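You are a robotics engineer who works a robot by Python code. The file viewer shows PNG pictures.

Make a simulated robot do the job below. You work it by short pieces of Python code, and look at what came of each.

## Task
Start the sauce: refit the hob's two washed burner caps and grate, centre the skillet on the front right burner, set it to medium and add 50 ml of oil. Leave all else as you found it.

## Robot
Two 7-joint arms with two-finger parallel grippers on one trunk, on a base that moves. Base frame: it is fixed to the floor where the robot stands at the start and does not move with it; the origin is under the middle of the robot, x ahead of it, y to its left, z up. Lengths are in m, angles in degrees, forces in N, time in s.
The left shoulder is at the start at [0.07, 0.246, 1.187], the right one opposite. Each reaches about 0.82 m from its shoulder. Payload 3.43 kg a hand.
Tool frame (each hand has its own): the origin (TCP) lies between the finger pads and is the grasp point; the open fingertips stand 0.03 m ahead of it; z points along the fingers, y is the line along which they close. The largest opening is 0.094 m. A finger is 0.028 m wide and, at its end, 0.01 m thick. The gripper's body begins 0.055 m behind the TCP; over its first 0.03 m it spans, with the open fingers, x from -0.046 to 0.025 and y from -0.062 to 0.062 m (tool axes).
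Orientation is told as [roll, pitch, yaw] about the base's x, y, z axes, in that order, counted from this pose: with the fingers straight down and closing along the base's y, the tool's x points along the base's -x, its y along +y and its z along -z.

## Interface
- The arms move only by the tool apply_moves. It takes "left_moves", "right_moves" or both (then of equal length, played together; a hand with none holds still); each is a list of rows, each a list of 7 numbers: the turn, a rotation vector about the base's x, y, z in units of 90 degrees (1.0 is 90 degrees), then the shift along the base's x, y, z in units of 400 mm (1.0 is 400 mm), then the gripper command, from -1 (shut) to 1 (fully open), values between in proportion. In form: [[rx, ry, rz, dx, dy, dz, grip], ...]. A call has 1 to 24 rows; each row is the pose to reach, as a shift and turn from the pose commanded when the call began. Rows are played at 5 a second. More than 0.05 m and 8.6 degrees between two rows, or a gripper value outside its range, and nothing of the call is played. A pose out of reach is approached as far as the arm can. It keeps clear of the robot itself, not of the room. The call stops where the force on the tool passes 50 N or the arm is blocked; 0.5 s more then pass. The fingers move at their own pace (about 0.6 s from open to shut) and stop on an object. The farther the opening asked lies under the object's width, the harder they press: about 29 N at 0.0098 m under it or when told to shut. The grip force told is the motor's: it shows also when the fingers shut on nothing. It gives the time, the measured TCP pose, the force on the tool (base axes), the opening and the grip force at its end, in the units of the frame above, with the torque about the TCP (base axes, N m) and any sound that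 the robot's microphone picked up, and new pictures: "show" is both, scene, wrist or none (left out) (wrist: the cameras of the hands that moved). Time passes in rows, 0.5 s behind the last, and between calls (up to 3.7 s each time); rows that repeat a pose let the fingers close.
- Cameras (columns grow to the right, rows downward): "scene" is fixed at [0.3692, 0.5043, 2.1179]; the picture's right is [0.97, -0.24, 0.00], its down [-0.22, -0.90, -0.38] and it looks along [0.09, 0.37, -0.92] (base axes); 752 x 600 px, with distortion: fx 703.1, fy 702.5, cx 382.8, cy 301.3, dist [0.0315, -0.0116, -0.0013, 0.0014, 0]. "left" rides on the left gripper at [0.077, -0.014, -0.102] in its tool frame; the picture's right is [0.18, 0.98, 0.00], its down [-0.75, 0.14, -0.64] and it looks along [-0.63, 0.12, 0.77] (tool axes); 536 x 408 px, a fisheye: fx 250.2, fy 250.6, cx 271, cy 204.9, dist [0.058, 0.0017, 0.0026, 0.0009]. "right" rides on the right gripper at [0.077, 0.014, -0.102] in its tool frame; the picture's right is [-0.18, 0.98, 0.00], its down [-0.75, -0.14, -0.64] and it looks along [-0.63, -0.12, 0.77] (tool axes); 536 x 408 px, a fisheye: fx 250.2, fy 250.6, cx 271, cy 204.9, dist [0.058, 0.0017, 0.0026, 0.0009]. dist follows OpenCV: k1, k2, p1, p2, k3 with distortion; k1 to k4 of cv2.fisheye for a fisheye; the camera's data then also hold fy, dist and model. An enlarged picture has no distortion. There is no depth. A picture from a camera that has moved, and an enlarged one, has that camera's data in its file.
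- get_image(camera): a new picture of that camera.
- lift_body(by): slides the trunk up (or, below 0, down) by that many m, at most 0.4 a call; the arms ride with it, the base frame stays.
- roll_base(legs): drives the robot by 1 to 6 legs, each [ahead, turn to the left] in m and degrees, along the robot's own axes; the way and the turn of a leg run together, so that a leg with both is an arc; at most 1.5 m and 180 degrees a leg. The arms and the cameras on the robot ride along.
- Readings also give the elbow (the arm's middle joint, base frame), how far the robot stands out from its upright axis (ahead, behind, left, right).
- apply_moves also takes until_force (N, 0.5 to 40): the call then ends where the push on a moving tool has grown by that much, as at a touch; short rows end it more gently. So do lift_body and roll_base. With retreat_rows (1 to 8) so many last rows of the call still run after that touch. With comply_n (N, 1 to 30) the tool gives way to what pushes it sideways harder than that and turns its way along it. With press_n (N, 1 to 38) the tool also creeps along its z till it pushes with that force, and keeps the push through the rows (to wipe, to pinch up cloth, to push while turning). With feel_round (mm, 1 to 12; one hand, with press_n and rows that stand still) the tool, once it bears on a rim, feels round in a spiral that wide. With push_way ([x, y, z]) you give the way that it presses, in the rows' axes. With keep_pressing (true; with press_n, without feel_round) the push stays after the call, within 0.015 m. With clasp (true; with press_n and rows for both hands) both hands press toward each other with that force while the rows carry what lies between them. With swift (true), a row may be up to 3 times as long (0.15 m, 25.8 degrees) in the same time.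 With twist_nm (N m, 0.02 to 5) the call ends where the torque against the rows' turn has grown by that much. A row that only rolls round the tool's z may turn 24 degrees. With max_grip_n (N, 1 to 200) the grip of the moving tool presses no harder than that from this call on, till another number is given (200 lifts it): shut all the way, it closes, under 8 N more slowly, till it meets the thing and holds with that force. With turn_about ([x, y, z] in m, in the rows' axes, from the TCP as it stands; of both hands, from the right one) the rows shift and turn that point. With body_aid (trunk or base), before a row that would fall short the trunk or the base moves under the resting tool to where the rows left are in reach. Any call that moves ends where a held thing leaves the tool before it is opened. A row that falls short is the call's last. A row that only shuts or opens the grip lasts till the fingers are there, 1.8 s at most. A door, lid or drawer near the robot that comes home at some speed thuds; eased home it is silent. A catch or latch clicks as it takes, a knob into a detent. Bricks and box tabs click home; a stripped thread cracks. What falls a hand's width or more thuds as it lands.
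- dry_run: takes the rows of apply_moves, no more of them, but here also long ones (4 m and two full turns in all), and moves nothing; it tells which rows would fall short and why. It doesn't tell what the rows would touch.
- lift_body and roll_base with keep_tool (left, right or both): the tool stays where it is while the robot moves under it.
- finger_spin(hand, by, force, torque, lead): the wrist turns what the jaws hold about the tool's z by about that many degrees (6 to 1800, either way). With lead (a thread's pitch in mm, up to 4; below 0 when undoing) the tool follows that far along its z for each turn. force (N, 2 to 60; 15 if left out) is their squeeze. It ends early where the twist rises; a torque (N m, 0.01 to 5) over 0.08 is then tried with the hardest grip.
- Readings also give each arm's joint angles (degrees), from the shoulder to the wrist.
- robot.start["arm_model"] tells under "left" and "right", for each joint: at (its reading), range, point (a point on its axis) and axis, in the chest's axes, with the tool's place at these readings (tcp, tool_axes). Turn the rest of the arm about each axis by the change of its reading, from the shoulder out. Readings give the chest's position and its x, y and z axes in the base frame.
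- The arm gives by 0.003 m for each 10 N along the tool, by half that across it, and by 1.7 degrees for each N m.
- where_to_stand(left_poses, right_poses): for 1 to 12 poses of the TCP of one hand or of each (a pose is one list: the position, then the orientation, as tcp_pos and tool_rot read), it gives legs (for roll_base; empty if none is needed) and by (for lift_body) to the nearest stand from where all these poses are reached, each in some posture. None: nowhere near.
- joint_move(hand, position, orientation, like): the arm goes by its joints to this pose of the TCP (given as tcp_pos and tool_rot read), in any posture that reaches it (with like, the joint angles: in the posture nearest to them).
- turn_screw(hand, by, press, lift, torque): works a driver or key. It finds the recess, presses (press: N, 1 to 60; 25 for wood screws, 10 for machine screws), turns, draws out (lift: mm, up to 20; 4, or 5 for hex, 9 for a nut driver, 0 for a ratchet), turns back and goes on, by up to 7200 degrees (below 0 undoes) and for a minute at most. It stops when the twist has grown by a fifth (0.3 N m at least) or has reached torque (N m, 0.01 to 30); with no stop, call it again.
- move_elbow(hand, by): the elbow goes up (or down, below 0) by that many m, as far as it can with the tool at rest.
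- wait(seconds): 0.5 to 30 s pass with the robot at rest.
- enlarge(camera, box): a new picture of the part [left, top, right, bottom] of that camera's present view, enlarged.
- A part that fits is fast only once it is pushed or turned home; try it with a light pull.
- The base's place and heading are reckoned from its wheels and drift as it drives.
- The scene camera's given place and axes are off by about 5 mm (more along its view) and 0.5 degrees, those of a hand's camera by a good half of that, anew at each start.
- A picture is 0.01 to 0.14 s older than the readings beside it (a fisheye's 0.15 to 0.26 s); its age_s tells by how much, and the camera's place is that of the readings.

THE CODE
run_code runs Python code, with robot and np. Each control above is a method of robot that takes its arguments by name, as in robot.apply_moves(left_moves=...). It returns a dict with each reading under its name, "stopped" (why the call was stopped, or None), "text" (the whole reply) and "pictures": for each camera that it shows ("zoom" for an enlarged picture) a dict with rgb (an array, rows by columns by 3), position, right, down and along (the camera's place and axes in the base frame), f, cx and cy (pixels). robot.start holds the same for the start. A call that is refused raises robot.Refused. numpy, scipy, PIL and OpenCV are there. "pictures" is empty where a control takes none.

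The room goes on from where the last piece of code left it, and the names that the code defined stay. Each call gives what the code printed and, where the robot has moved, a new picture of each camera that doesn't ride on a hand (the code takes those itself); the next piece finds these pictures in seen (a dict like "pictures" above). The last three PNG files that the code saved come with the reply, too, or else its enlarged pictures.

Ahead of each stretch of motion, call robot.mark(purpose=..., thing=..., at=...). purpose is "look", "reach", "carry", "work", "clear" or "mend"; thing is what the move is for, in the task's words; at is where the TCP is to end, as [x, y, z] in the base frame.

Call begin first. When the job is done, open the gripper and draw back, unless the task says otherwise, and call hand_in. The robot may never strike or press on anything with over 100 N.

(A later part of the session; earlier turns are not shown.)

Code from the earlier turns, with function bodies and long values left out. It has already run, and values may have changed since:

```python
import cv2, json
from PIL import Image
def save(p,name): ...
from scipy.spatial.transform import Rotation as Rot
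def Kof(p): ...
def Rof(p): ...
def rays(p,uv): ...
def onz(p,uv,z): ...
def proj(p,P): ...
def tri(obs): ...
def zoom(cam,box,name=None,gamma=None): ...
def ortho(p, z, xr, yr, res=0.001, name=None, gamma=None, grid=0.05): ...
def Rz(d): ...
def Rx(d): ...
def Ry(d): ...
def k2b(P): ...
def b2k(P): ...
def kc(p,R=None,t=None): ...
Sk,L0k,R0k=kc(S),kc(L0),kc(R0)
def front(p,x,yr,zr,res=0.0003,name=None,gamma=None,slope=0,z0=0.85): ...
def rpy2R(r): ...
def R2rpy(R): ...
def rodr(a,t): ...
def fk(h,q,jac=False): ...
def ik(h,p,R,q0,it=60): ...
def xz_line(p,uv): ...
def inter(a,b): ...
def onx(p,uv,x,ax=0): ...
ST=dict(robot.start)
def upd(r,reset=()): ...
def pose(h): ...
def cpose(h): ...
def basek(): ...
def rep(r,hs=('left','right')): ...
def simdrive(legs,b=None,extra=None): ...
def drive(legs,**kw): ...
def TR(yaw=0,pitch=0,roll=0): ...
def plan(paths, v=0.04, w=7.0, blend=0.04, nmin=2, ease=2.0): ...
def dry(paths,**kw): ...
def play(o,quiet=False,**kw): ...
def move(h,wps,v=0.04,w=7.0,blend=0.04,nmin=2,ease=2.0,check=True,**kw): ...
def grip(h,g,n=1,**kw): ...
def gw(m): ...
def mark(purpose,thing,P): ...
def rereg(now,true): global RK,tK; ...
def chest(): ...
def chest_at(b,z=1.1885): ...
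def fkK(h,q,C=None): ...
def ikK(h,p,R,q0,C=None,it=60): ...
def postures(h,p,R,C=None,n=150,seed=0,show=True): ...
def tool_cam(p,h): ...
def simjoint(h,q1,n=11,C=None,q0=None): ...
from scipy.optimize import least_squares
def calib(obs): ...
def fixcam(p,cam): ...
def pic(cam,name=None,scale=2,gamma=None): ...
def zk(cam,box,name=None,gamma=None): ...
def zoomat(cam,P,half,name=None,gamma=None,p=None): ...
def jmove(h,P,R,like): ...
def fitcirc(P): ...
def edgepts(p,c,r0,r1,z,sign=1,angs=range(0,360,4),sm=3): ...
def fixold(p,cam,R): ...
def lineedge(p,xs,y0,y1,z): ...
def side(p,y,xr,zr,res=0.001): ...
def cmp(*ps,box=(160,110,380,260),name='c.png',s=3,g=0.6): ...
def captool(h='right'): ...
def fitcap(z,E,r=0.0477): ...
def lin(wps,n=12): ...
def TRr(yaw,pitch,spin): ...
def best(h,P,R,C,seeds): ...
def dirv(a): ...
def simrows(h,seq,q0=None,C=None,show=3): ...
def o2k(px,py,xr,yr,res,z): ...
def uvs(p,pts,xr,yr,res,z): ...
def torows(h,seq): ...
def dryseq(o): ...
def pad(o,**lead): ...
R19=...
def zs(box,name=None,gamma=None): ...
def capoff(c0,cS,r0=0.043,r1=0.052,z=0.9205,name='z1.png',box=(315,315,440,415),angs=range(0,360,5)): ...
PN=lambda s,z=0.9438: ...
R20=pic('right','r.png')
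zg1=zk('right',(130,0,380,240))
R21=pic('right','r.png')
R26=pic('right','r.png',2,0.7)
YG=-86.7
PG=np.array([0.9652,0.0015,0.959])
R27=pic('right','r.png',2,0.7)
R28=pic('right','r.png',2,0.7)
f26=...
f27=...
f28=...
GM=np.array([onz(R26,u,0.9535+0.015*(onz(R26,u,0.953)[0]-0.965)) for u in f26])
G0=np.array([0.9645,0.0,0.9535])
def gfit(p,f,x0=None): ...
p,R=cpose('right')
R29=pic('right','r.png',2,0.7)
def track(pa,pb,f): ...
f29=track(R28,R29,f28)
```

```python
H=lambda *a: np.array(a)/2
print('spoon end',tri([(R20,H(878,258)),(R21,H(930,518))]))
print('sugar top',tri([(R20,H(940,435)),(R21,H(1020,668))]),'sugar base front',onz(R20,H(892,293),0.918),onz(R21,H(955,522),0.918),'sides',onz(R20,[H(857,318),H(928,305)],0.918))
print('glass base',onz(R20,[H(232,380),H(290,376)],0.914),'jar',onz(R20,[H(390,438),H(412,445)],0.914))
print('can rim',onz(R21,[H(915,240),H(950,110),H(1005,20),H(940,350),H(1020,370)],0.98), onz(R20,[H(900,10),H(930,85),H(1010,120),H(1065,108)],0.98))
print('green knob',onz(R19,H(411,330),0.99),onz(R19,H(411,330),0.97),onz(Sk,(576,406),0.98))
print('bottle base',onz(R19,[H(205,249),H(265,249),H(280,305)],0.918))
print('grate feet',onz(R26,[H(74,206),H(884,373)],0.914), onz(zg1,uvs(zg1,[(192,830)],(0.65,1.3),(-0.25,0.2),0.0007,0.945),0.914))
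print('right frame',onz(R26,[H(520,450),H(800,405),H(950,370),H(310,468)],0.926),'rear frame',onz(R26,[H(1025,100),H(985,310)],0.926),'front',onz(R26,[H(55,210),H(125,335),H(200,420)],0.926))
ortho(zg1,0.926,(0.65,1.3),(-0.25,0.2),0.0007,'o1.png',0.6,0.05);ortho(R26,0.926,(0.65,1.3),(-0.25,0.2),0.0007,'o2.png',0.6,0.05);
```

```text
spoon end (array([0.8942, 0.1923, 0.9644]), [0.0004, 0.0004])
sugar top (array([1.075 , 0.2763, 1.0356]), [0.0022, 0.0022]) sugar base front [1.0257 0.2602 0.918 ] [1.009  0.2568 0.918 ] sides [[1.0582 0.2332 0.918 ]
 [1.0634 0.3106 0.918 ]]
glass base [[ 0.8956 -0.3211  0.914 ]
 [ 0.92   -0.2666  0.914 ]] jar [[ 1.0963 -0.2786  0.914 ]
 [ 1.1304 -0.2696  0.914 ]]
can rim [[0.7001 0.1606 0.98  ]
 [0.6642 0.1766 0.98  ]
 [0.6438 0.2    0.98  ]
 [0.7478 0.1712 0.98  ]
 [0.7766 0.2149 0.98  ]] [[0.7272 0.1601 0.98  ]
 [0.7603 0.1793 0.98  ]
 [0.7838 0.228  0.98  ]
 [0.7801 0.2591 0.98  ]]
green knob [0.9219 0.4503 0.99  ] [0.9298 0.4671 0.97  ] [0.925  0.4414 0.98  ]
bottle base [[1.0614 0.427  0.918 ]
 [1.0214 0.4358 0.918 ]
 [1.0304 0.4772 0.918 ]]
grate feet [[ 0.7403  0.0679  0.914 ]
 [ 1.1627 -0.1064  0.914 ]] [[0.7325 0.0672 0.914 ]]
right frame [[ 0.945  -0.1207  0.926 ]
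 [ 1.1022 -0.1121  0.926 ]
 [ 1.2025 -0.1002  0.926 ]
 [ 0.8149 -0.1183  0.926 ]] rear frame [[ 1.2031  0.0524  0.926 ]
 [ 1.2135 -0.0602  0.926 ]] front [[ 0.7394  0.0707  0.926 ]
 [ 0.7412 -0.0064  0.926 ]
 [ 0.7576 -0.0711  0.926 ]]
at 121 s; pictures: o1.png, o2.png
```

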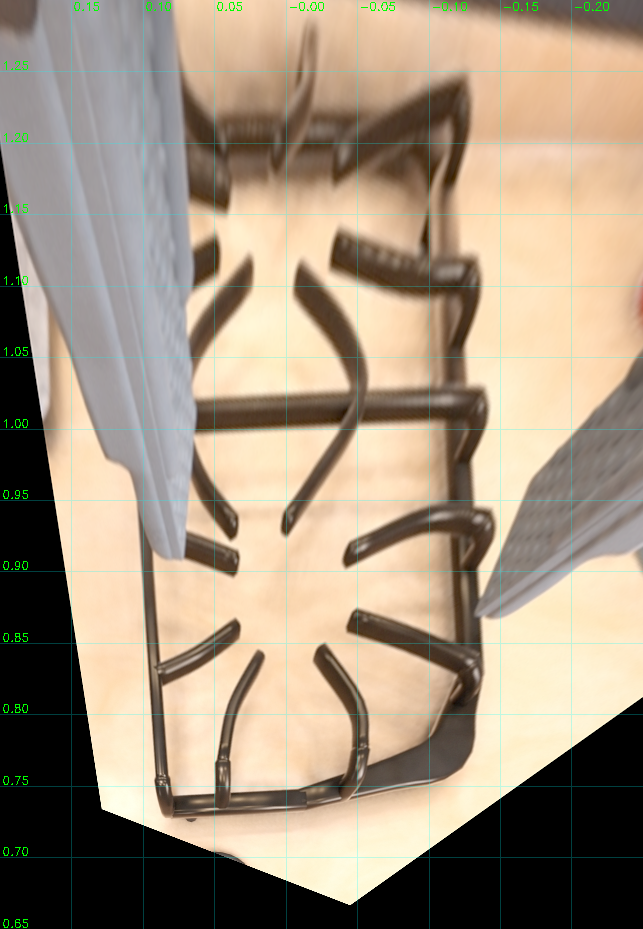

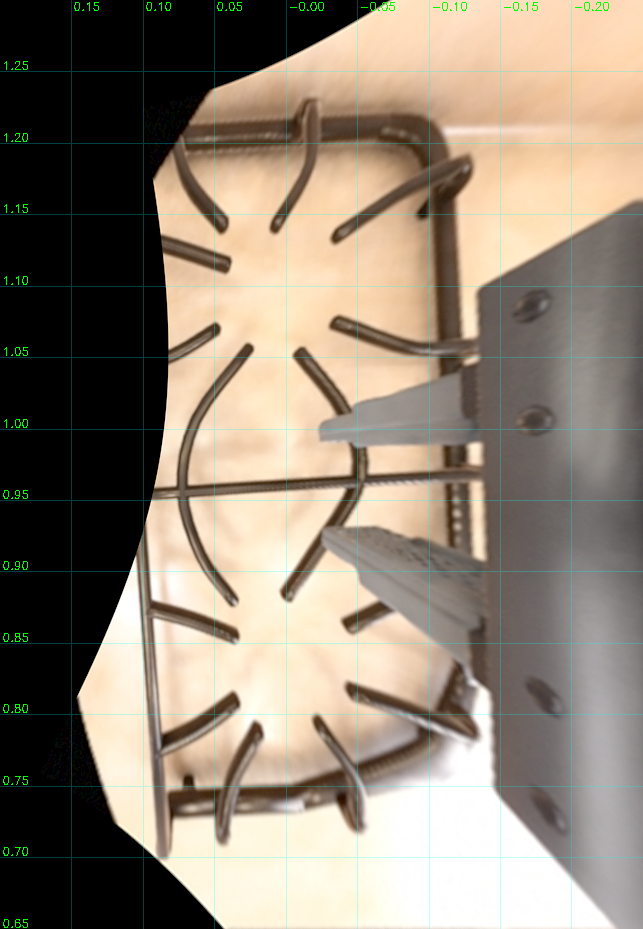

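```python
GY=2.9; GO=np.array([0.9655,0.0,0.953])
def HR(psi,phi,top): return TR(psi,-phi)@Rz(180 if top else 0)
OBS={'can':(0.714,0.228,0.072,0.985),'sugar':(1.065,0.272,0.045,1.06),'oil':(1.05,0.455,0.04,1.22),'mill1':(1.14,0.46,0.03,1.2),'mill2':(1.14,0.39,0.03,1.2),'green':(0.925,0.458,0.06,1.0),'paste':(0.85,0.26,0.075,0.98),'glass':(0.935,-0.315,0.05,1.06),'jar':(1.11,-0.3,0.06,1.06),'pot':(0.92,1.12,0.17,1.09),'skillet':(0.66,1.11,0.135,1.03)}
gx,gy,gz=np.meshgrid(np.linspace(-.235,.245,25),np.linspace(-.125,.103,12),[-.039,.005]); GP=np.c_[gx.ravel(),gy.ravel(),gz.ravel()]
def clear(P,obs=OBS):
    out={}
    for k,(x,y,r,t) in obs.items():
        dh=np.hypot(P[:,0]-x,P[:,1]-y)-r; dz=P[:,2]-t
        out[k]=float(np.where((dh>0)&(dz>0),np.hypot(dh,dz),np.maximum(dh,dz)).min())
    out['wall']=float(1.24-P[:,0].max())
    return out
def hang(T,psi,th=82): return (GP-[0,0.052,0])@(Rz(psi-90)@Rx(th)).T+T
b=basek(); bb=b+np.r_[-0.11*dirv(b[2])[:2],0]; C=chest_at(bb); print(bb, fkK('right',ST['right_joint angles'],C)[2][1])
T0=GO+Rz(GY)@[0,0.049,-0.002]
for top in (True,False):
    W=[(np.array([0.965,0.0,1.0]),HR(90+GY,0,top),0),(T0,HR(90+GY,27,top),0),(T0+[0,0.008,0.09],HR(90+GY,48,top),0),(T0+[0,0.015,0.165],HR(90+GY,72,top),90+GY),((0.92,0.06,1.2),HR(85,72,top),85),((0.86,0.02,1.25),HR(45,72,top),45),((0.89,0.12,1.24),HR(0,72,top),0),((0.89,0.5,1.23),HR(0,72,top),0),((0.83,0.66,1.2),HR(35,72,top),35),((0.805,0.63,1.14),HR(90,72,top),90),((0.805,0.61,1.08),HR(90,72,top),0),((0.805,0.71,1.03),HR(90,50,top),0),((0.805,0.758,0.94),HR(90,27,top),0)]
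    print('top',top); q0=ST['right_joint angles'] if top else np.array(ST['right_joint angles'])-[0,0,0,0,0,0,180]
    simrows('right',lin(W,6),q0,C,show=6)
for a,b_ in zip(W[3:9],W[4:10]):
    m={}
    for s in np.linspace(0,1,8):
        c=clear(hang(np.array(a[0])*(1-s)+np.array(b_[0])*s,a[2]*(1-s)+b_[2]*s))
        for k in c: m[k]=min(m.get(k,9),c[k])
    print(b_[0],{k:round(v,3) for k,v in m.items() if v<0.08})
```

```text
[ 0.2033  0.2613 60.9823] [0.4527 0.2029 1.1885]
top True
0 [0.965 0.008 0.992] q [142.  51. -80.  67.  60. -78.  68.] elbow [0.715 0.175 1.312] wrist [ 0.965 -0.007  1.181] e 0.000
6 [0.963 0.05  0.966] q [156.  63. -80.  58.  70. -94.  73.] elbow [0.713 0.112 1.281] wrist [ 0.968 -0.046  1.13 ] e 0.000
12 [0.963 0.058 1.053] q [ 163.   67.  -90.   47.  104. -129.   94.] elbow [0.708 0.091 1.273] wrist [ 0.971 -0.091  1.171] e 0.000
18 [0.956 0.063 1.13 ] q [ 163.   63.  -95.   52.  143. -156.  118.] elbow [0.704 0.096 1.289] wrist [ 0.955 -0.104  1.188] e 0.019
24 [0.91  0.053 1.208] q [ 163.   44. -105.   76.  150. -156.  118.] elbow [0.67  0.137 1.371] wrist [ 0.871 -0.111  1.267] e 0.016
30 [0.865 0.037 1.248] q [ 148.   25. -116.  111.  156. -135.  111.] elbow [0.641 0.236 1.408] wrist [ 0.722 -0.073  1.307] e 0.000
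36 [0.89  0.183 1.238] q [ 103.  -15. -109.  138.  156.  -81.  126.] elbow [0.546 0.469 1.262] wrist [0.71  0.179 1.302] e 0.007
42 [0.88  0.527 1.225] q [  60.  -15. -136.  115.  156.  -79.  164.] elbow [0.53  0.455 1.066] wrist [0.773 0.4   1.29 ] e 0.162
48 [0.826 0.655 1.19 ] q [  68.  -15. -139.   72.  156.  -74.  164.] elbow [0.536 0.469 1.103] wrist [0.8   0.613 1.252] e 0.203
54 [0.805 0.627 1.13 ] q [148.   9. -26. 105. 126. -68.  64.] elbow [0.588 0.326 1.415] wrist [0.805 0.446 1.189] e 0.000
60 [0.805 0.627 1.072] q [141.  10. -24. 104. 128. -68.  59.] elbow [0.604 0.347 1.391] wrist [0.805 0.45  1.142] e 0.000
66 [0.805 0.718 1.015] q [124.  -4. -26.  80. 106. -53.  90.] elbow [0.568 0.43  1.33 ] wrist [0.805 0.581 1.147] e 0.000
71 [0.805 0.758 0.94 ] q [104.  -8. -36.  50.  85. -59. 129.] elbow [0.572 0.465 1.234] wrist [0.805 0.672 1.109] e 0.000
top False
0 [0.965 0.008 0.992] q [ 142.   51.  -80.   67.   60.  -78. -112.] elbow [0.715 0.175 1.311] wrist [ 0.965 -0.007  1.181] e 0.000
6 [0.963 0.05  0.966] q [ 156.   63.  -80.   58.   70.  -94. -107.] elbow [0.713 0.111 1.281] wrist [ 0.968 -0.046  1.13 ] e 0.000
12 [0.963 0.058 1.053] q [ 163.   67.  -90.   47.  104. -129.  -86.] elbow [0.708 0.091 1.273] wrist [ 0.971 -0.091  1.171] e 0.000
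18 [0.956 0.063 1.13 ] q [ 163.   63.  -95.   51.  143. -156.  -62.] elbow [0.704 0.096 1.289] wrist [ 0.955 -0.104  1.188] e 0.019
24 [0.91  0.053 1.208] q [ 163.   44. -105.   76.  150. -156.  -62.] elbow [0.67  0.137 1.371] wrist [ 0.871 -0.111  1.267] e 0.016
30 [0.865 0.037 1.248] q [ 148.   25. -116.  111.  156. -135.  -69.] elbow [0.641 0.236 1.408] wrist [ 0.722 -0.073  1.307] e 0.000
36 [0.89  0.183 1.238] q [ 103.  -15. -108.  138.  156.  -81.  -54.] elbow [0.546 0.469 1.262] wrist [0.71  0.179 1.302] e 0.007
42 [0.88  0.527 1.225] q [  64.  -15. -139.  101.  151.  -78.   12.] elbow [0.533 0.463 1.086] wrist [0.789 0.472 1.303] e 0.091
48 [0.826 0.655 1.19 ] q [  63.  -15. -139.   76.  156.  -73.   19.] elbow [0.532 0.461 1.08 ] wrist [0.804 0.595 1.223] e 0.142
54 [0.805 0.627 1.13 ] q [ 145.    4.  -29.  105.  132.  -75. -112.] elbow [0.571 0.35  1.41 ] wrist [0.805 0.446 1.189] e 0.000
60 [0.805 0.627 1.072] q [ 138.    5.  -28.  104.  134.  -74. -117.] elbow [0.588 0.37  1.385] wrist [0.805 0.45  1.142] e 0.000
66 [0.805 0.718 1.015] q [122.  -8. -31.  79. 113. -57. -88.] elbow [0.554 0.441 1.321] wrist [0.805 0.581 1.147] e 0.000
71 [0.805 0.758 0.94 ] q [102. -10. -40.  50.  90. -61. -52.] elbow [0.566 0.468 1.228] wrist [0.805 0.672 1.109] e 0.000
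(0.92, 0.06, 1.2) {'can': 0.071, 'wall': 0.031}
(0.86, 0.02, 1.25) {'can': 0.058, 'wall': 0.072}
(0.89, 0.12, 1.24) {'green': 0.075, 'paste': 0.079}
(0.89, 0.5, 1.23) {'green': 0.049, 'paste': 0.069}
(0.83, 0.66, 1.2) {'oil': 0.014, 'green': 0.019, 'paste': 0.063}
(0.805, 0.63, 1.14) {'oil': 0.014, 'green': 0.008}
at 121 s; pictures: none, as the robot has not moved
```

```python
legs=[[-0.45,29.0]]; simdrive(legs)
C=chest_at((0.145,-0.073,90)); C2=chest_at((0.145,0.27,90))
for top in (True,False):
    W=[(np.array([0.94,-0.03,1.02]),HR(90+GY,0,top)),(T0,HR(90+GY,25,top),0),(T0+[0,0.008,0.09],HR(90+GY,46,top),0),(T0+[0,0.015,0.165],HR(90+GY,68,top),90+GY),((0.92,0.07,1.2),HR(90,68,top),85),((0.735,0.12,1.23),HR(90,68,top),45)]
    W2=[((0.735,0.46,1.23),HR(90,68,top)),((0.76,0.58,1.22),HR(90,68,top)),((0.805,0.61,1.08),HR(90,68,top),0),((0.805,0.71,1.03),HR(90,46,top),0),((0.805,0.758,0.94),HR(90,25,top),0)]
    print('top',top); q0=ST['right_joint angles'] if top else np.array(ST['right_joint angles'])-[0,0,0,0,0,0,180]
    out=simrows('right',lin(W,6),q0,C,show=6); simrows('right',lin(W2,6),out[-1][0],C2,show=6)
```

```text
leg end [ 0.145  -0.0735 89.9823]
left min [0.2005 0.3143] max [0.4894 0.667 ] end [0.2005 0.3143]
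left_el min [-0.1425  0.2227] max [0.1445 0.7515] end [-0.1425  0.2227]
right min [ 0.9395 -0.0445] max [ 0.9652 -0.0027] end [ 0.9395 -0.0445]
right_el min [0.6487 0.0659] max [0.7632 0.2339] end [0.6487 0.0659]
rsh min [ 0.3911 -0.0036] max [0.5038 0.2967] end [ 0.3911 -0.0036]
lsh min [-0.1009 -0.0034] max [0.0724 0.5332] end [-0.1009 -0.0034]
c min [ 0.145  -0.0735] max [0.2545 0.3536] end [ 0.145  -0.0735]
top True
0 [ 0.944 -0.017  1.009] q [147.  55. -95.  67.  68. -81.  86.] elbow [0.645 0.073 1.309] wrist [ 0.945 -0.031  1.198] e 0.000
6 [0.963 0.05  0.966] q [160.  67. -93.  56.  80. -86.  86.] elbow [0.669 0.025 1.272] wrist [ 0.968 -0.04   1.133] e 0.000
12 [0.963 0.058 1.053] q [ 163.   66. -106.   53.  115. -114.   95.] elbow [0.668 0.016 1.279] wrist [ 0.97  -0.086  1.177] e 0.000
18 [0.956 0.065 1.13 ] q [ 162.   65. -112.   55.  150. -138.  113.] elbow [0.665 0.017 1.287] wrist [ 0.963 -0.111  1.201] e 0.000
24 [0.889 0.078 1.205] q [ 158.   43. -110.   81.  149. -142.  112.] elbow [0.609 0.061 1.371] wrist [ 0.889 -0.098  1.276] e 0.000
29 [0.735 0.12  1.23 ] q [ 148.   14. -108.  120.  147. -147.  107.] elbow [0.488 0.133 1.427] wrist [ 0.735 -0.056  1.301] e 0.000
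0 [0.739 0.48  1.228] q [ 147.   13. -106.  120.  149. -145.  107.] elbow [0.485 0.485 1.423] wrist [0.739 0.304 1.3  ] e 0.000
6 [0.768 0.585 1.197] q [ 135.   12.  -91.  114.  156. -131.  104.] elbow [0.48  0.534 1.386] wrist [0.767 0.409 1.268] e 0.000
12 [0.805 0.627 1.072] q [ 125.   24.  -75.  104.  155. -116.   88.] elbow [0.534 0.552 1.327] wrist [0.805 0.455 1.154] e 0.000
18 [0.805 0.718 1.015] q [106.  13. -74.  90. 146. -97. 101.] elbow [0.486 0.607 1.257] wrist [0.805 0.59  1.155] e 0.000
23 [0.805 0.758 0.94 ] q [ 92.  13. -75.  72. 135. -89. 115.] elbow [0.485 0.616 1.192] wrist [0.805 0.678 1.112] e 0.000
top False
0 [ 0.944 -0.017  1.009] q [147.  55. -95.  67.  68. -81. -94.] elbow [0.645 0.073 1.309] wrist [ 0.945 -0.031  1.198] e 0.000
6 [0.963 0.05  0.966] q [160.  67. -93.  56.  80. -86. -94.] elbow [0.669 0.025 1.272] wrist [ 0.968 -0.04   1.133] e 0.000
12 [0.963 0.058 1.053] q [ 163.   66. -106.   53.  115. -114.  -85.] elbow [0.668 0.016 1.279] wrist [ 0.97  -0.087  1.177] e 0.000
18 [0.956 0.065 1.13 ] q [ 162.   65. -112.   55.  150. -138.  -67.] elbow [0.665 0.017 1.287] wrist [ 0.963 -0.111  1.201] e 0.000
24 [0.889 0.078 1.205] q [ 158.   43. -110.   81.  149. -142.  -68.] elbow [0.609 0.061 1.371] wrist [ 0.889 -0.098  1.276] e 0.000
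29 [0.735 0.12  1.23 ] q [ 148.   14. -108.  120.  147. -147.  -73.] elbow [0.488 0.133 1.427] wrist [ 0.735 -0.056  1.301] e 0.000
0 [0.739 0.48  1.228] q [ 147.   13. -106.  120.  149. -145.  -73.] elbow [0.485 0.485 1.423] wrist [0.739 0.304 1.3  ] e 0.000
6 [0.768 0.585 1.197] q [ 135.   12.  -91.  114.  156. -131.  -76.] elbow [0.48  0.534 1.386] wrist [0.768 0.409 1.268] e 0.000
12 [0.805 0.627 1.072] q [ 125.   24.  -75.  104.  155. -116.  -92.] elbow [0.534 0.552 1.327] wrist [0.805 0.455 1.154] e 0.000
18 [0.805 0.718 1.015] q [106.  13. -74.  90. 146. -97. -79.] elbow [0.486 0.607 1.257] wrist [0.805 0.59  1.155] e 0.000
23 [0.805 0.758 0.94 ] q [ 92.  13. -75.  72. 135. -89. -65.] elbow [0.485 0.616 1.192] wrist [0.805 0.678 1.112] e 0.000
at 121 s; pictures: none, as the robot has not moved
```

```python
mark('mend','grate',T0)
p,R=cpose('right'); p0=np.array([0.9655,-0.001,0.979])
o=[(p0,R,-1),(p0,R,gw(0.016))]+[(p0+[0,0,dz],R,gw(0.016)) for dz in (0.006,0.02,0.04,0.055,0.06)]
r=play({'right':o})
legs=[[-0.45,29.0],[-0.09,0]]
r=drive(legs)
R30=pic('right','r.png',2,0.7); L30=pic('left','l.png',1)
ortho(R30,0.953,(0.55,1.35),(-0.35,0.3),0.0008,'o1.png',0.6,0.05);
```

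```text
t 122.8 stopped: None | base K [ 0.2566  0.3575 60.9823] chest z 1.1887
  * right joints allow a turn about the tool's z of [110.0, -230.0]
  * stops so far 1
  right K [ 0.9665 -0.0014  1.0395] rpy [  0.    0.1 -86.7] F [-0.11 -0.49  0.4 ] M [-0.017  0.014  0.   ] gap 0.0158 gf 0.1
     q [150.4, 52.4, -100.0, 67.6, 64.1, -82.6, 57.6] elbow [0.7568 0.2413 1.3233]
t 126.5 stopped: None | base K [ 0.1466 -0.1572 89.1823] chest z 1.1888
  * stops so far 1
  left K [0.2098 0.2285 0.9847] rpy [-44.9   0.  117.9] F [-0.36 -0.23 -0.3 ] M [0.016 0.027 0.02 ] gap 0.0 gf 22.6
     q [132.7, 11.7, 43.0, 129.7, 11.9, 23.0, 18.7] elbow [-0.1331  0.1457  1.3657]
  right K [ 0.9445 -0.1427  1.0387] rpy [  0.1   0.2 -58.8] F [-0.55 -1.11 -0.4 ] M [ 0.022  0.006 -0.01 ] gap 0.0158 gf 0.0
     q [150.5, 52.3, -100.0, 67.8, 64.0, -82.5, 57.5] elbow [ 0.6466 -0.0224  1.3252]
at 127 s; pictures: scene, r.png, l.png, o1.png
```

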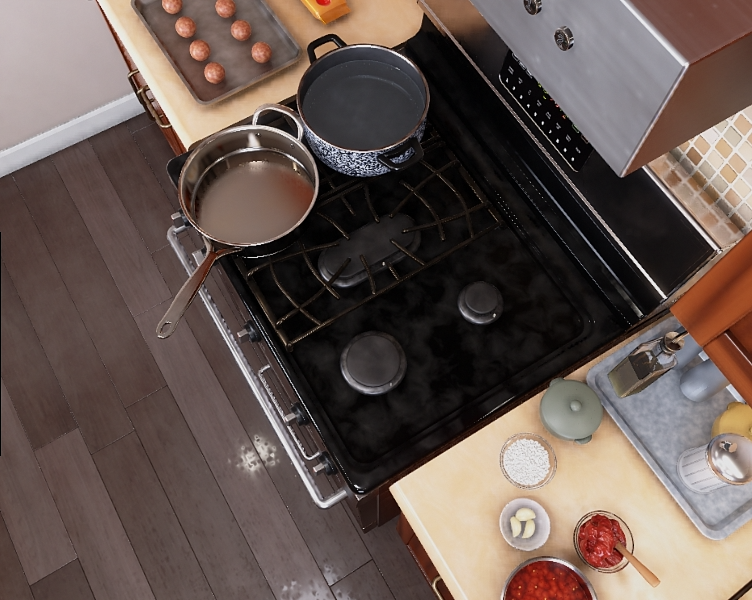

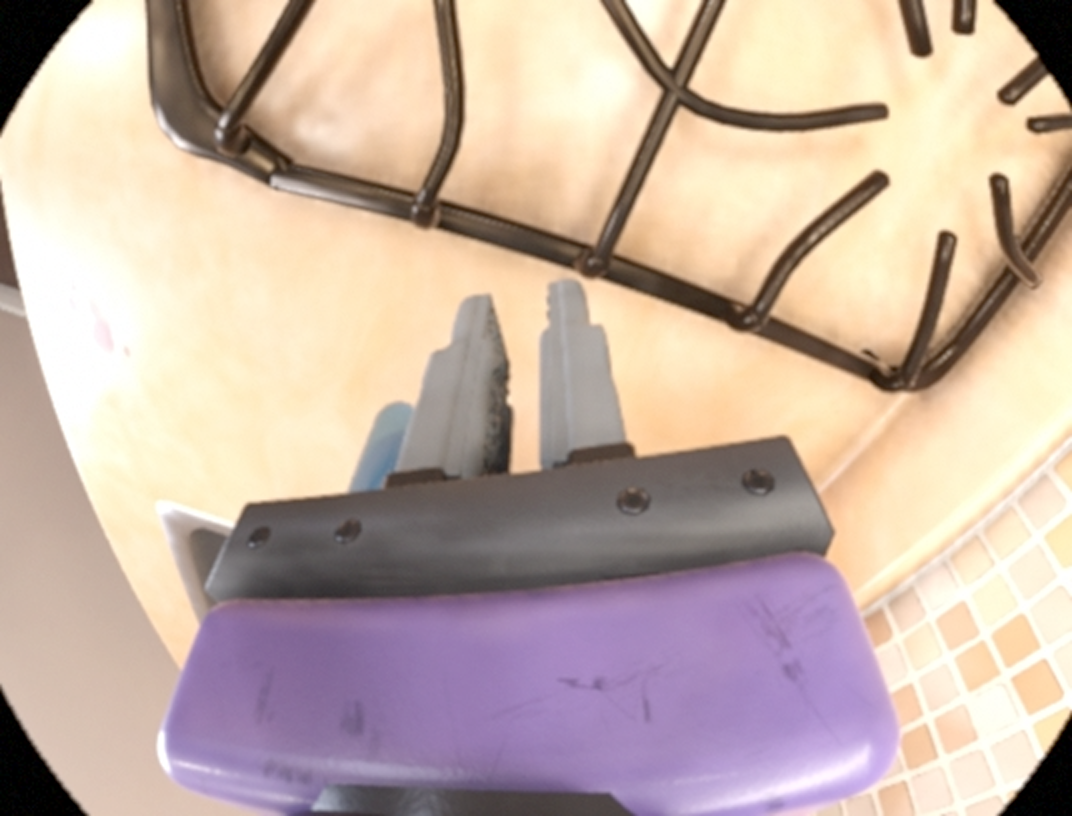

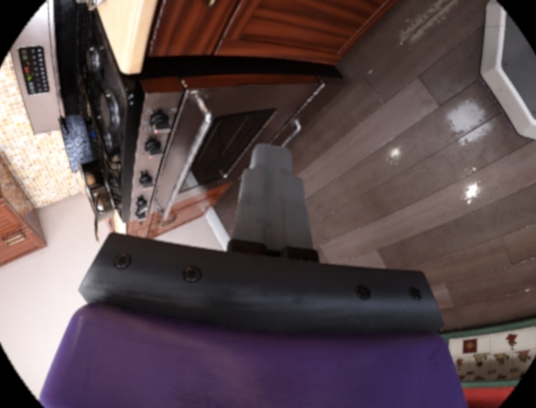

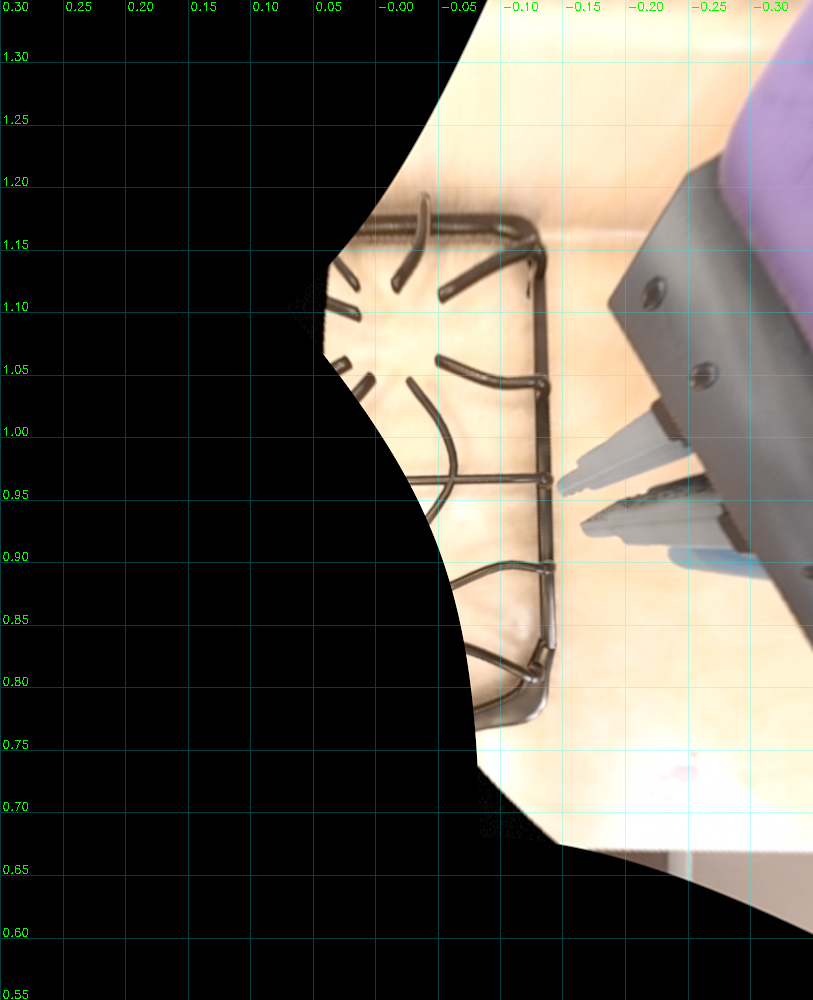

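```python
c_now=np.array([0.966,-0.062]); c_true=np.array([0.967,-0.036]); d=Rz(-1.5)[:2,:2]@[0.2,0]
rereg([c_now,c_now+d],[c_true,c_true+[0.2,0]]); print(basek())
GY=2.2; T0=GO+Rz(GY)@[0,0.049,-0.002]; RH=HR(90+GY,25,True)
mark('reach','grate',T0)
wr=[((0.96,-0.03,1.035),HR(100,17,True)),(T0-0.06*RH[:,2],RH)]
o=plan({'right':wr},v=0.025,w=6,ease=3); simrows('right',o['right']); assert dryseq(o); r=play(o)
R31=pic('right','r.png',2,0.7); z31=zk('right',(170,40,360,230)); ortho(z31,0.953,(0.88,1.05),(-0.06,0.14),0.00025,'o2.png',0.6,0.02);
```

```text
rot -1.5000000000000022 res [[0.0, 0.0], [0.0, 0.0]]
[ 0.1504 -0.1526 90.6823]
0 [ 0.948 -0.114  1.039] q [ 151.   53. -100.   67.   64.  -83.   59.] elbow [ 0.645 -0.01   1.323] wrist [ 0.949 -0.117  1.229] e 0.000
3 [ 0.953 -0.076  1.037] q [154.  55. -97.  62.  68. -88.  74.] elbow [ 0.649 -0.019  1.319] wrist [ 0.961 -0.102  1.225] e 0.000
6 [ 0.96  -0.024  1.03 ] q [156.  57. -93.  59.  72. -90.  89.] elbow [ 0.654 -0.025  1.312] wrist [ 0.969 -0.081  1.211] e 0.000
9 [0.964 0.02  1.007] q [155.  58. -86.  59.  74. -84.  93.] elbow [ 0.658 -0.023  1.304] wrist [ 0.968 -0.058  1.18 ] e 0.000
10 [0.965 0.024 1.005] q [155.  58. -86.  59.  74. -83.  93.] elbow [ 0.658 -0.023  1.303] wrist [ 0.968 -0.057  1.178] e 0.000
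dry 11 rows: every row is in reach
t 129.8 stopped: None | base K [ 0.1504 -0.1525 90.7823] chest z 1.1894
  * right joints allow a turn about the tool's z of [80.0, -260.0]
  * stops so far 1
  right K [0.9645 0.0254 1.0049] rpy [ -0.3  24.8 -87.8] F [ 0.17  0.37 -0.7 ] M [0.002 0.01  0.02 ] gap 0.0158 gf 0.1
     q [152.7, 58.0, -86.1, 59.9, 77.0, -84.7, 92.6] elbow [ 0.6583 -0.0121  1.3023]
at 130 s; pictures: scene, r.png, o2.png
```

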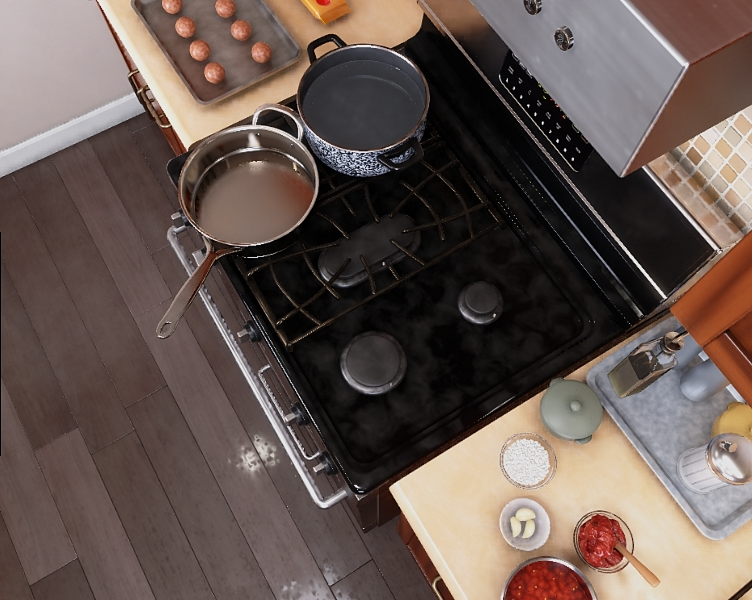

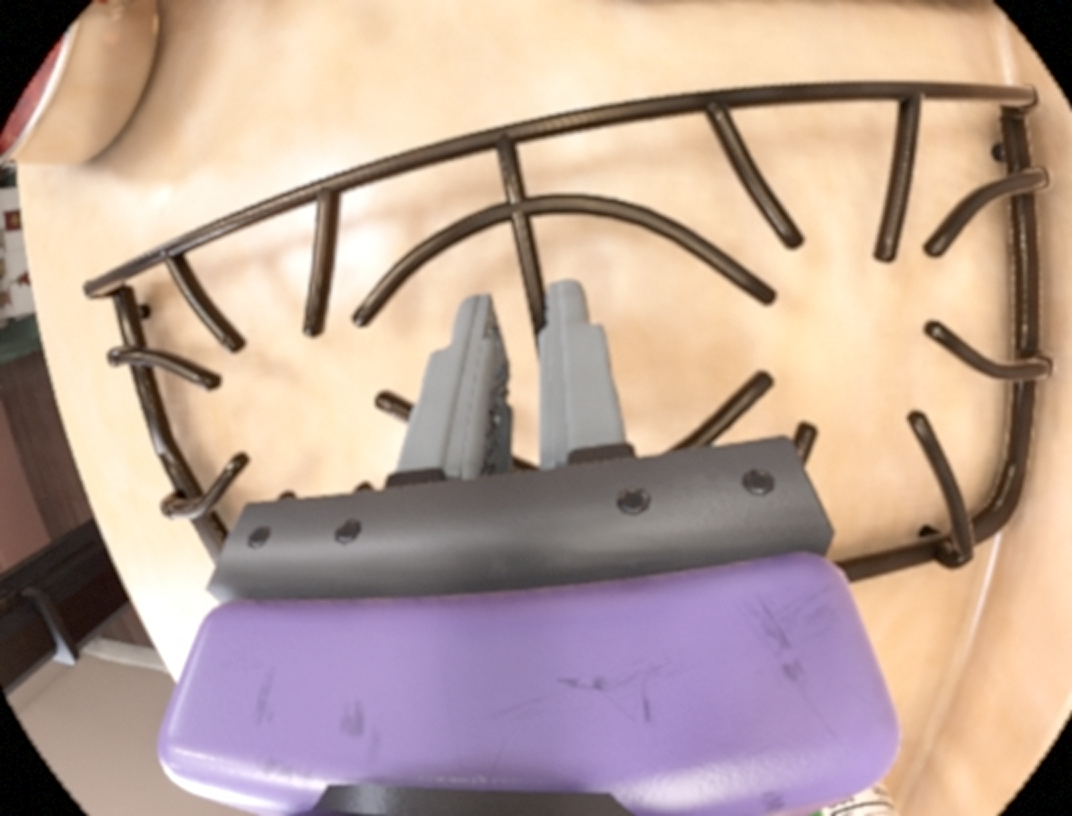

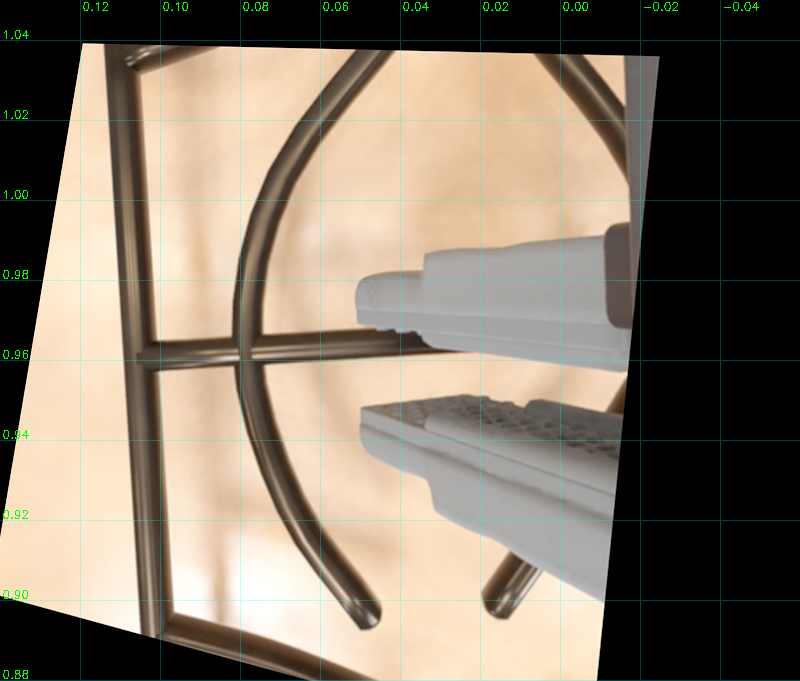

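```python
GY=3.0; RH=HR(90+GY,25,True); T0=np.array([0.964,0.052,0.951]); mark('reach','grate',T0)
o=[(T0-s*RH[:,2],RH,gw(0.017)) for s in np.r_[np.linspace(0.055,0.005,11),0.001,0]]
r=play({'right':o},until_force=6)
R32=pic('right','r.png',2,0.7)
if not r['stopped']:
    r=grip('right',-1,1); R32=pic('right','r.png',2,0.7)
zk('right',(205,110,315,220),'z1.png',0.6);
```

```text
t 132.6 stopped: None | base K [ 0.1504 -0.1525 90.7823] chest z 1.1894
  * right joints allow a turn about the tool's z of [80.0, -260.0]
  * stops so far 1
  right K [0.9622 0.0542 0.9528] rpy [ -0.3  24.8 -87.3] F [ 0.24 -0.35  0.6 ] M [-0.012 -0.008  0.02 ] gap 0.0165 gf 0.5
     q [146.7, 62.5, -75.7, 57.7, 73.0, -77.4, 90.9] elbow [ 0.6669 -0.0085  1.2771]
t 133.2 stopped: None | base K [ 0.1504 -0.1525 90.6823] chest z 1.1884
  * left_mean force [0.18, 0.26, 0.35]
  * right_mean force [3.96, 0.17, 1.44]
  * right joints allow a turn about the tool's z of [80.0, -260.0]
  * stops so far 1
  right K [0.9633 0.0541 0.9525] rpy [ -0.4  24.8 -86.9] F [ 4.45 -0.13  2.4 ] M [0.05  0.052 0.22 ] gap 0.0122 gf 28.7
     q [146.6, 62.7, -75.6, 57.3, 72.8, -77.7, 90.9] elbow [ 0.6667 -0.007   1.2746]
at 133 s; pictures: scene, r.png, z1.png
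```

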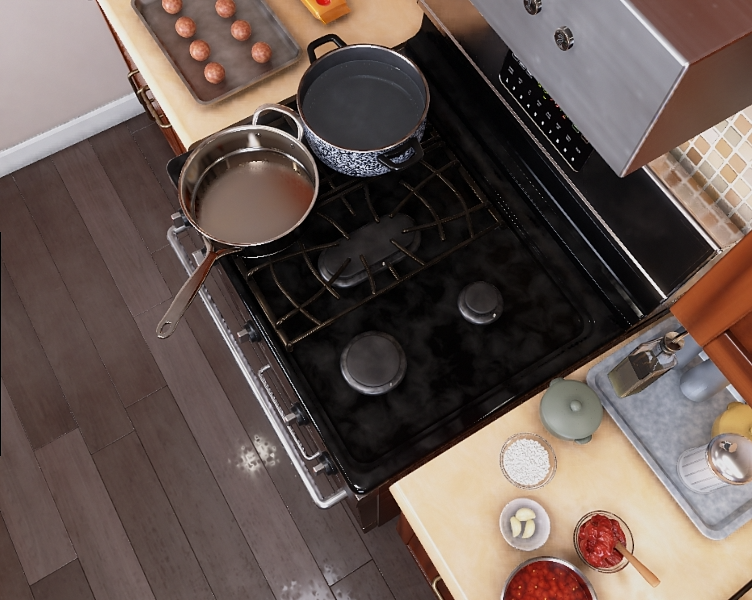

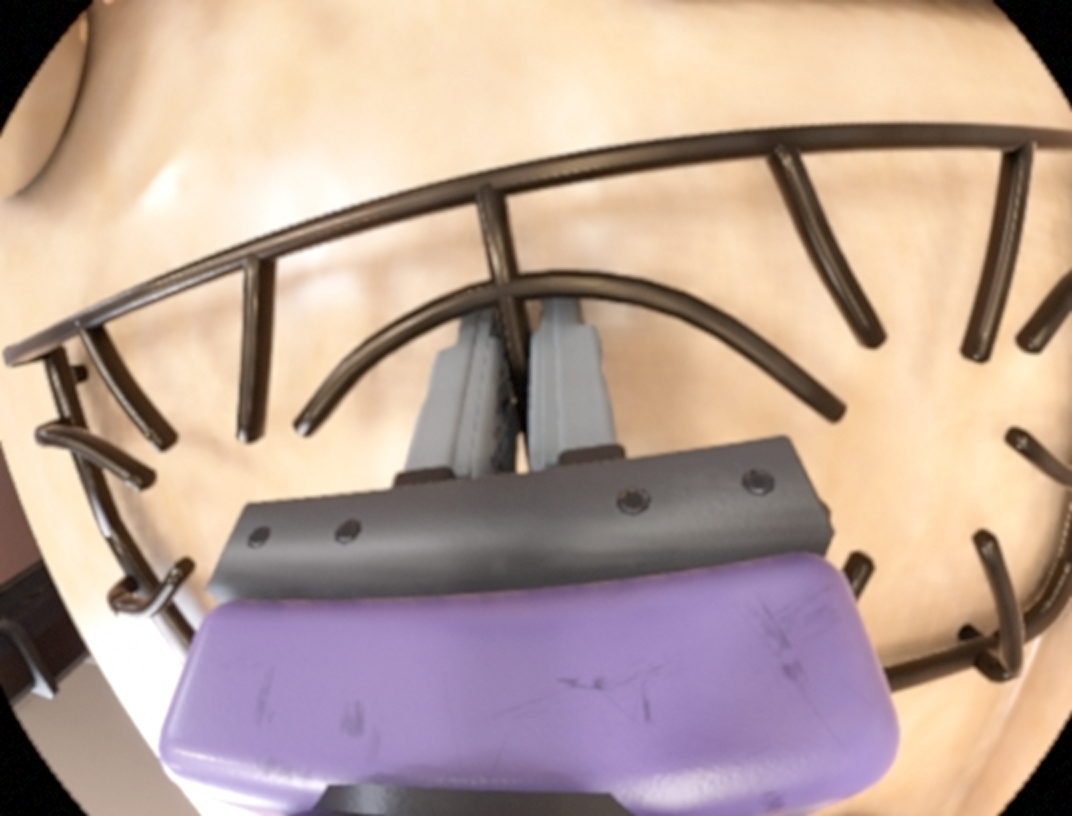

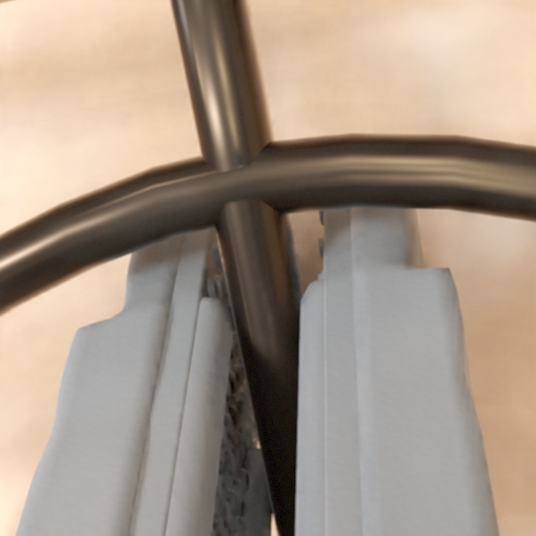

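```python
mark('carry','grate',(0.805,0.76,0.94))
GY=3.3; T0=np.array([0.9642,0.053,0.952])
def piv(th):
    t=np.radians(th); f=np.array([0.152,0.038]); e=np.array([0.178,0.031])
    y=f[0]*np.cos(t)-f[1]*np.sin(t)-f[0]; z=max(f[0]*np.sin(t)+f[1]*np.cos(t),e[0]*np.sin(t)+e[1]*np.cos(t))-f[1]
    return y,z
o=[]
for th in (1,3,6,10,14,17,18):
    y,z=piv(th); o.append((T0+dirv(90+GY)*y*0.6+[0,0,z+0.003],HR(90+GY,25+th*0.9,True),-1))
r=play({'right':o})
R33=pic('right','r.png',2,0.7); zk('right',(205,110,315,220),'z1.png',0.6);
```

```text
t 135.1 stopped: None | base K [ 0.1504 -0.1525 90.6823] chest z 1.1877
  * right joints allow a turn about the tool's z of [80.0, -260.0]
  * stops so far 1
  right K [0.965  0.0427 0.9976] rpy [ -0.7  40.6 -87.3] F [  0.33  -3.62 -20.2 ] M [-0.001 -0.061 -0.05 ] gap 0.0121 gf 29.5
     q [154.4, 62.8, -88.3, 58.6, 95.5, -93.5, 87.8] elbow [ 0.6678 -0.0257  1.2842]
at 135 s; pictures: scene, r.png, z1.png
```

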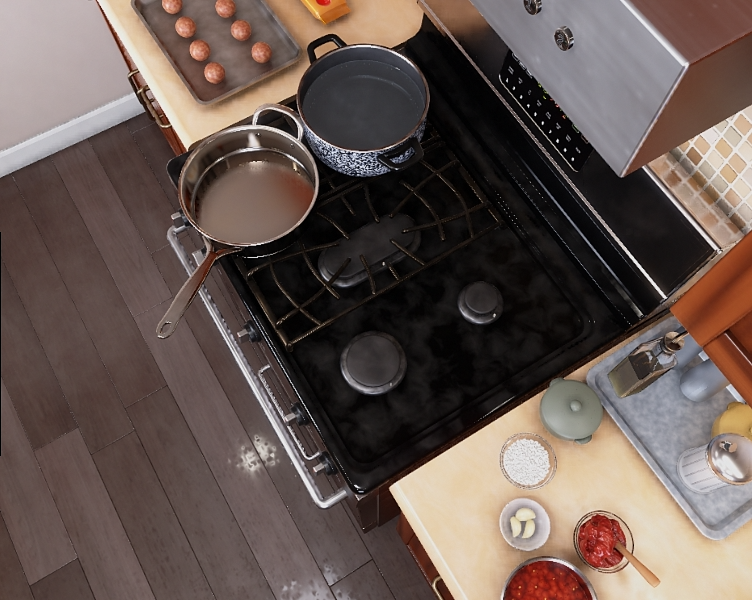

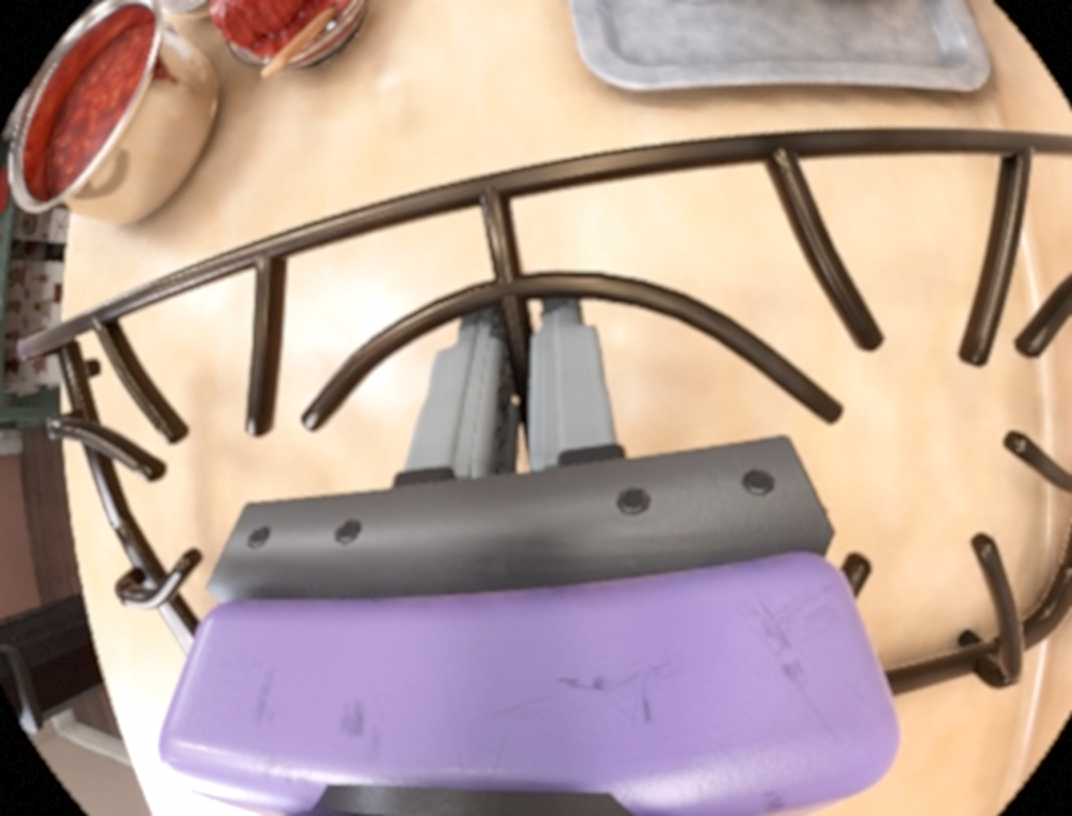

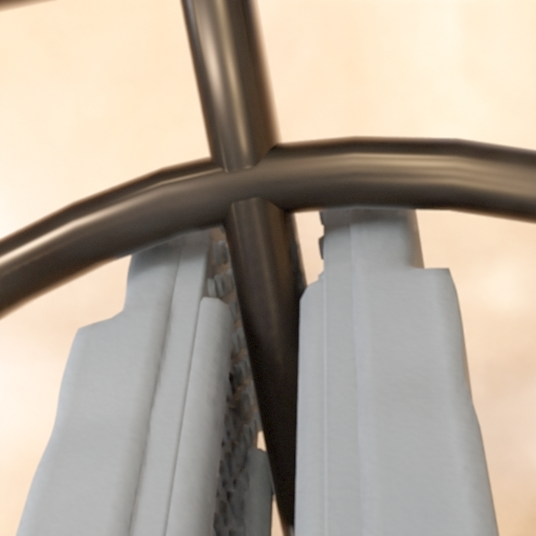

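```python
def pivrows(phiE,ths):
    o=[]; y18=piv(18)[0]*0.6
    for th in ths:
        y,z=piv(th); s=(th-18)/(82-18)
        o.append((T0+dirv(90+GY)*(y18-0.012*np.sin(np.pi*s)+0.012*s)+[0,0,z+0.003+0.004*s],HR(90+GY,np.interp(th,[18,45,82],[41.2,64,phiE]),True),-1))
    return o
for phiE in (82,76,70):
    o=pivrows(phiE,[20,24,29,35,41,47,53,59,65,71,77,82]); p=o[-1][0]
    o+=[(a,b,-1) for a,b,c in lin([(p,o[-1][1]),(p+[0,0.003,0.03],o[-1][1]),((0.93,0.085,1.2),HR(90,phiE,True)),((0.735,0.14,1.23),HR(90,phiE,True))],4)]
    print(phiE); simrows('right',o,show=4); dryseq({'right':o})
```

```text
82
0 [0.965 0.041 1.007] q [157.  62. -90.  60.  97. -95.  87.] elbow [ 0.672 -0.031  1.286] wrist [ 0.972 -0.088  1.146] e 0.000
4 [0.965 0.035 1.059] q [ 163.   64.  -99.   58.  121. -114.   94.] elbow [ 0.676 -0.049  1.282] wrist [ 0.975 -0.13   1.152] e 0.000
8 [0.965 0.041 1.094] q [ 163.   66. -101.   57.  141. -127.  102.] elbow [ 0.678 -0.052  1.276] wrist [ 0.975 -0.141  1.148] e 0.000
12 [0.964 0.054 1.109] q [ 163.   66.  -99.   57.  150. -132.  106.] elbow [ 0.679 -0.052  1.272] wrist [ 0.975 -0.134  1.136] e 0.000
16 [0.956 0.064 1.149] q [ 162.   59.  -99.   63.  151. -132.  108.] elbow [ 0.666 -0.039  1.305] wrist [ 0.964 -0.124  1.175] e 0.000
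20 [0.881 0.099 1.208] q [ 156.   36.  -96.   91.  151. -132.  103.] elbow [0.598 0.009 1.385] wrist [ 0.881 -0.089  1.234] e 0.000
23 [0.735 0.14  1.23 ] q [ 152.    8.  -92.  125.  153. -133.   97.] elbow [0.471 0.057 1.436] wrist [ 0.735 -0.048  1.257] e 0.000
dry 24 rows: every row is in reach
76
0 [0.965 0.041 1.007] q [157.  62. -90.  60.  97. -95.  87.] elbow [ 0.672 -0.031  1.286] wrist [ 0.972 -0.088  1.146] e 0.000
4 [0.965 0.035 1.059] q [ 163.   64.  -99.   58.  121. -114.   94.] elbow [ 0.676 -0.049  1.282] wrist [ 0.975 -0.13   1.152] e 0.000
8 [0.965 0.041 1.094] q [ 163.   64. -101.   57.  136. -125.  101.] elbow [ 0.676 -0.05   1.283] wrist [ 0.975 -0.137  1.158] e 0.000
12 [0.964 0.054 1.109] q [ 163.   64.  -99.   58.  142. -127.  103.] elbow [ 0.675 -0.048  1.284] wrist [ 0.975 -0.13   1.155] e 0.000
16 [0.956 0.064 1.149] q [ 162.   57.  -99.   63.  143. -128.  105.] elbow [ 0.661 -0.036  1.314] wrist [ 0.963 -0.121  1.195] e 0.000
20 [0.881 0.099 1.208] q [ 156.   35.  -96.   90.  143. -126.  101.] elbow [0.591 0.011 1.391] wrist [ 0.881 -0.086  1.254] e 0.000
23 [0.735 0.14  1.23 ] q [ 152.    6.  -93.  124.  145. -127.   96.] elbow [0.46  0.059 1.438] wrist [ 0.735 -0.044  1.276] e 0.000
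dry 24 rows: every row is in reach
70
0 [0.965 0.041 1.007] q [157.  62. -90.  60.  97. -95.  87.] elbow [ 0.672 -0.031  1.286] wrist [ 0.972 -0.088  1.146] e 0.000
4 [0.965 0.035 1.059] q [ 163.   64.  -99.   58.  121. -114.   94.] elbow [ 0.676 -0.049  1.282] wrist [ 0.975 -0.13   1.152] e 0.000
8 [0.965 0.041 1.094] q [ 163.   63. -101.   58.  131. -122.  100.] elbow [ 0.674 -0.048  1.289] wrist [ 0.975 -0.133  1.168] e 0.000
12 [0.964 0.054 1.109] q [ 163.   62.  -99.   58.  133. -122.  101.] elbow [ 0.671 -0.045  1.294] wrist [ 0.974 -0.124  1.174] e 0.000
16 [0.956 0.064 1.149] q [ 162.   55.  -99.   63.  134. -123.  103.] elbow [ 0.656 -0.034  1.323] wrist [ 0.963 -0.115  1.214] e 0.000
20 [0.881 0.099 1.208] q [ 157.   33.  -97.   89.  135. -121.  100.] elbow [0.583 0.013 1.397] wrist [ 0.881 -0.08   1.273] e 0.000
23 [0.735 0.14  1.23 ] q [ 152.    3.  -94.  123.  136. -121.   96.] elbow [0.448 0.059 1.44 ] wrist [ 0.735 -0.039  1.295] e 0.000
dry 24 rows: every row is in reach
at 135 s; pictures: scene
```

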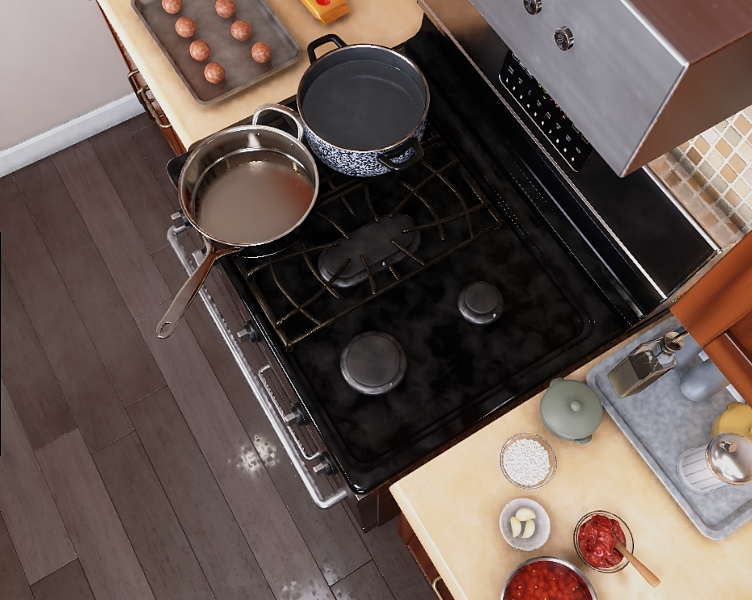

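```python
o=pivrows(82,[20,24,29,35,41,47,53,59,65,71,77,82]); p=o[-1][0]
o+=[(p+[-0.1*dz,0,dz],o[-1][1],-1) for dz in (0.003,0.006,0.010,0.014,0.019,0.024,0.027)]
r=play({'right':o})
R34=pic('right','r.png',2,0.7); zk('right',(205,110,315,220),'z1.png',0.6);
```

```text
t 139.5 stopped: None | base K [ 0.1504 -0.1525 90.7823] chest z 1.1895
  * right joints allow a turn about the tool's z of [60.0, -280.0]
  * stops so far 1
  right K [0.9654 0.0575 1.1235] rpy [ -5.   81.6 -91.4] F [ -0.75   0.35 -29.3 ] M [-0.217  0.306  0.32 ] gap 0.0078 gf 29.4
     q [164.7, 64.8, -100.0, 56.3, 148.4, -132.0, 108.3] elbow [ 0.6718 -0.0553  1.2824]
at 139 s; pictures: scene, r.png, z1.png
```

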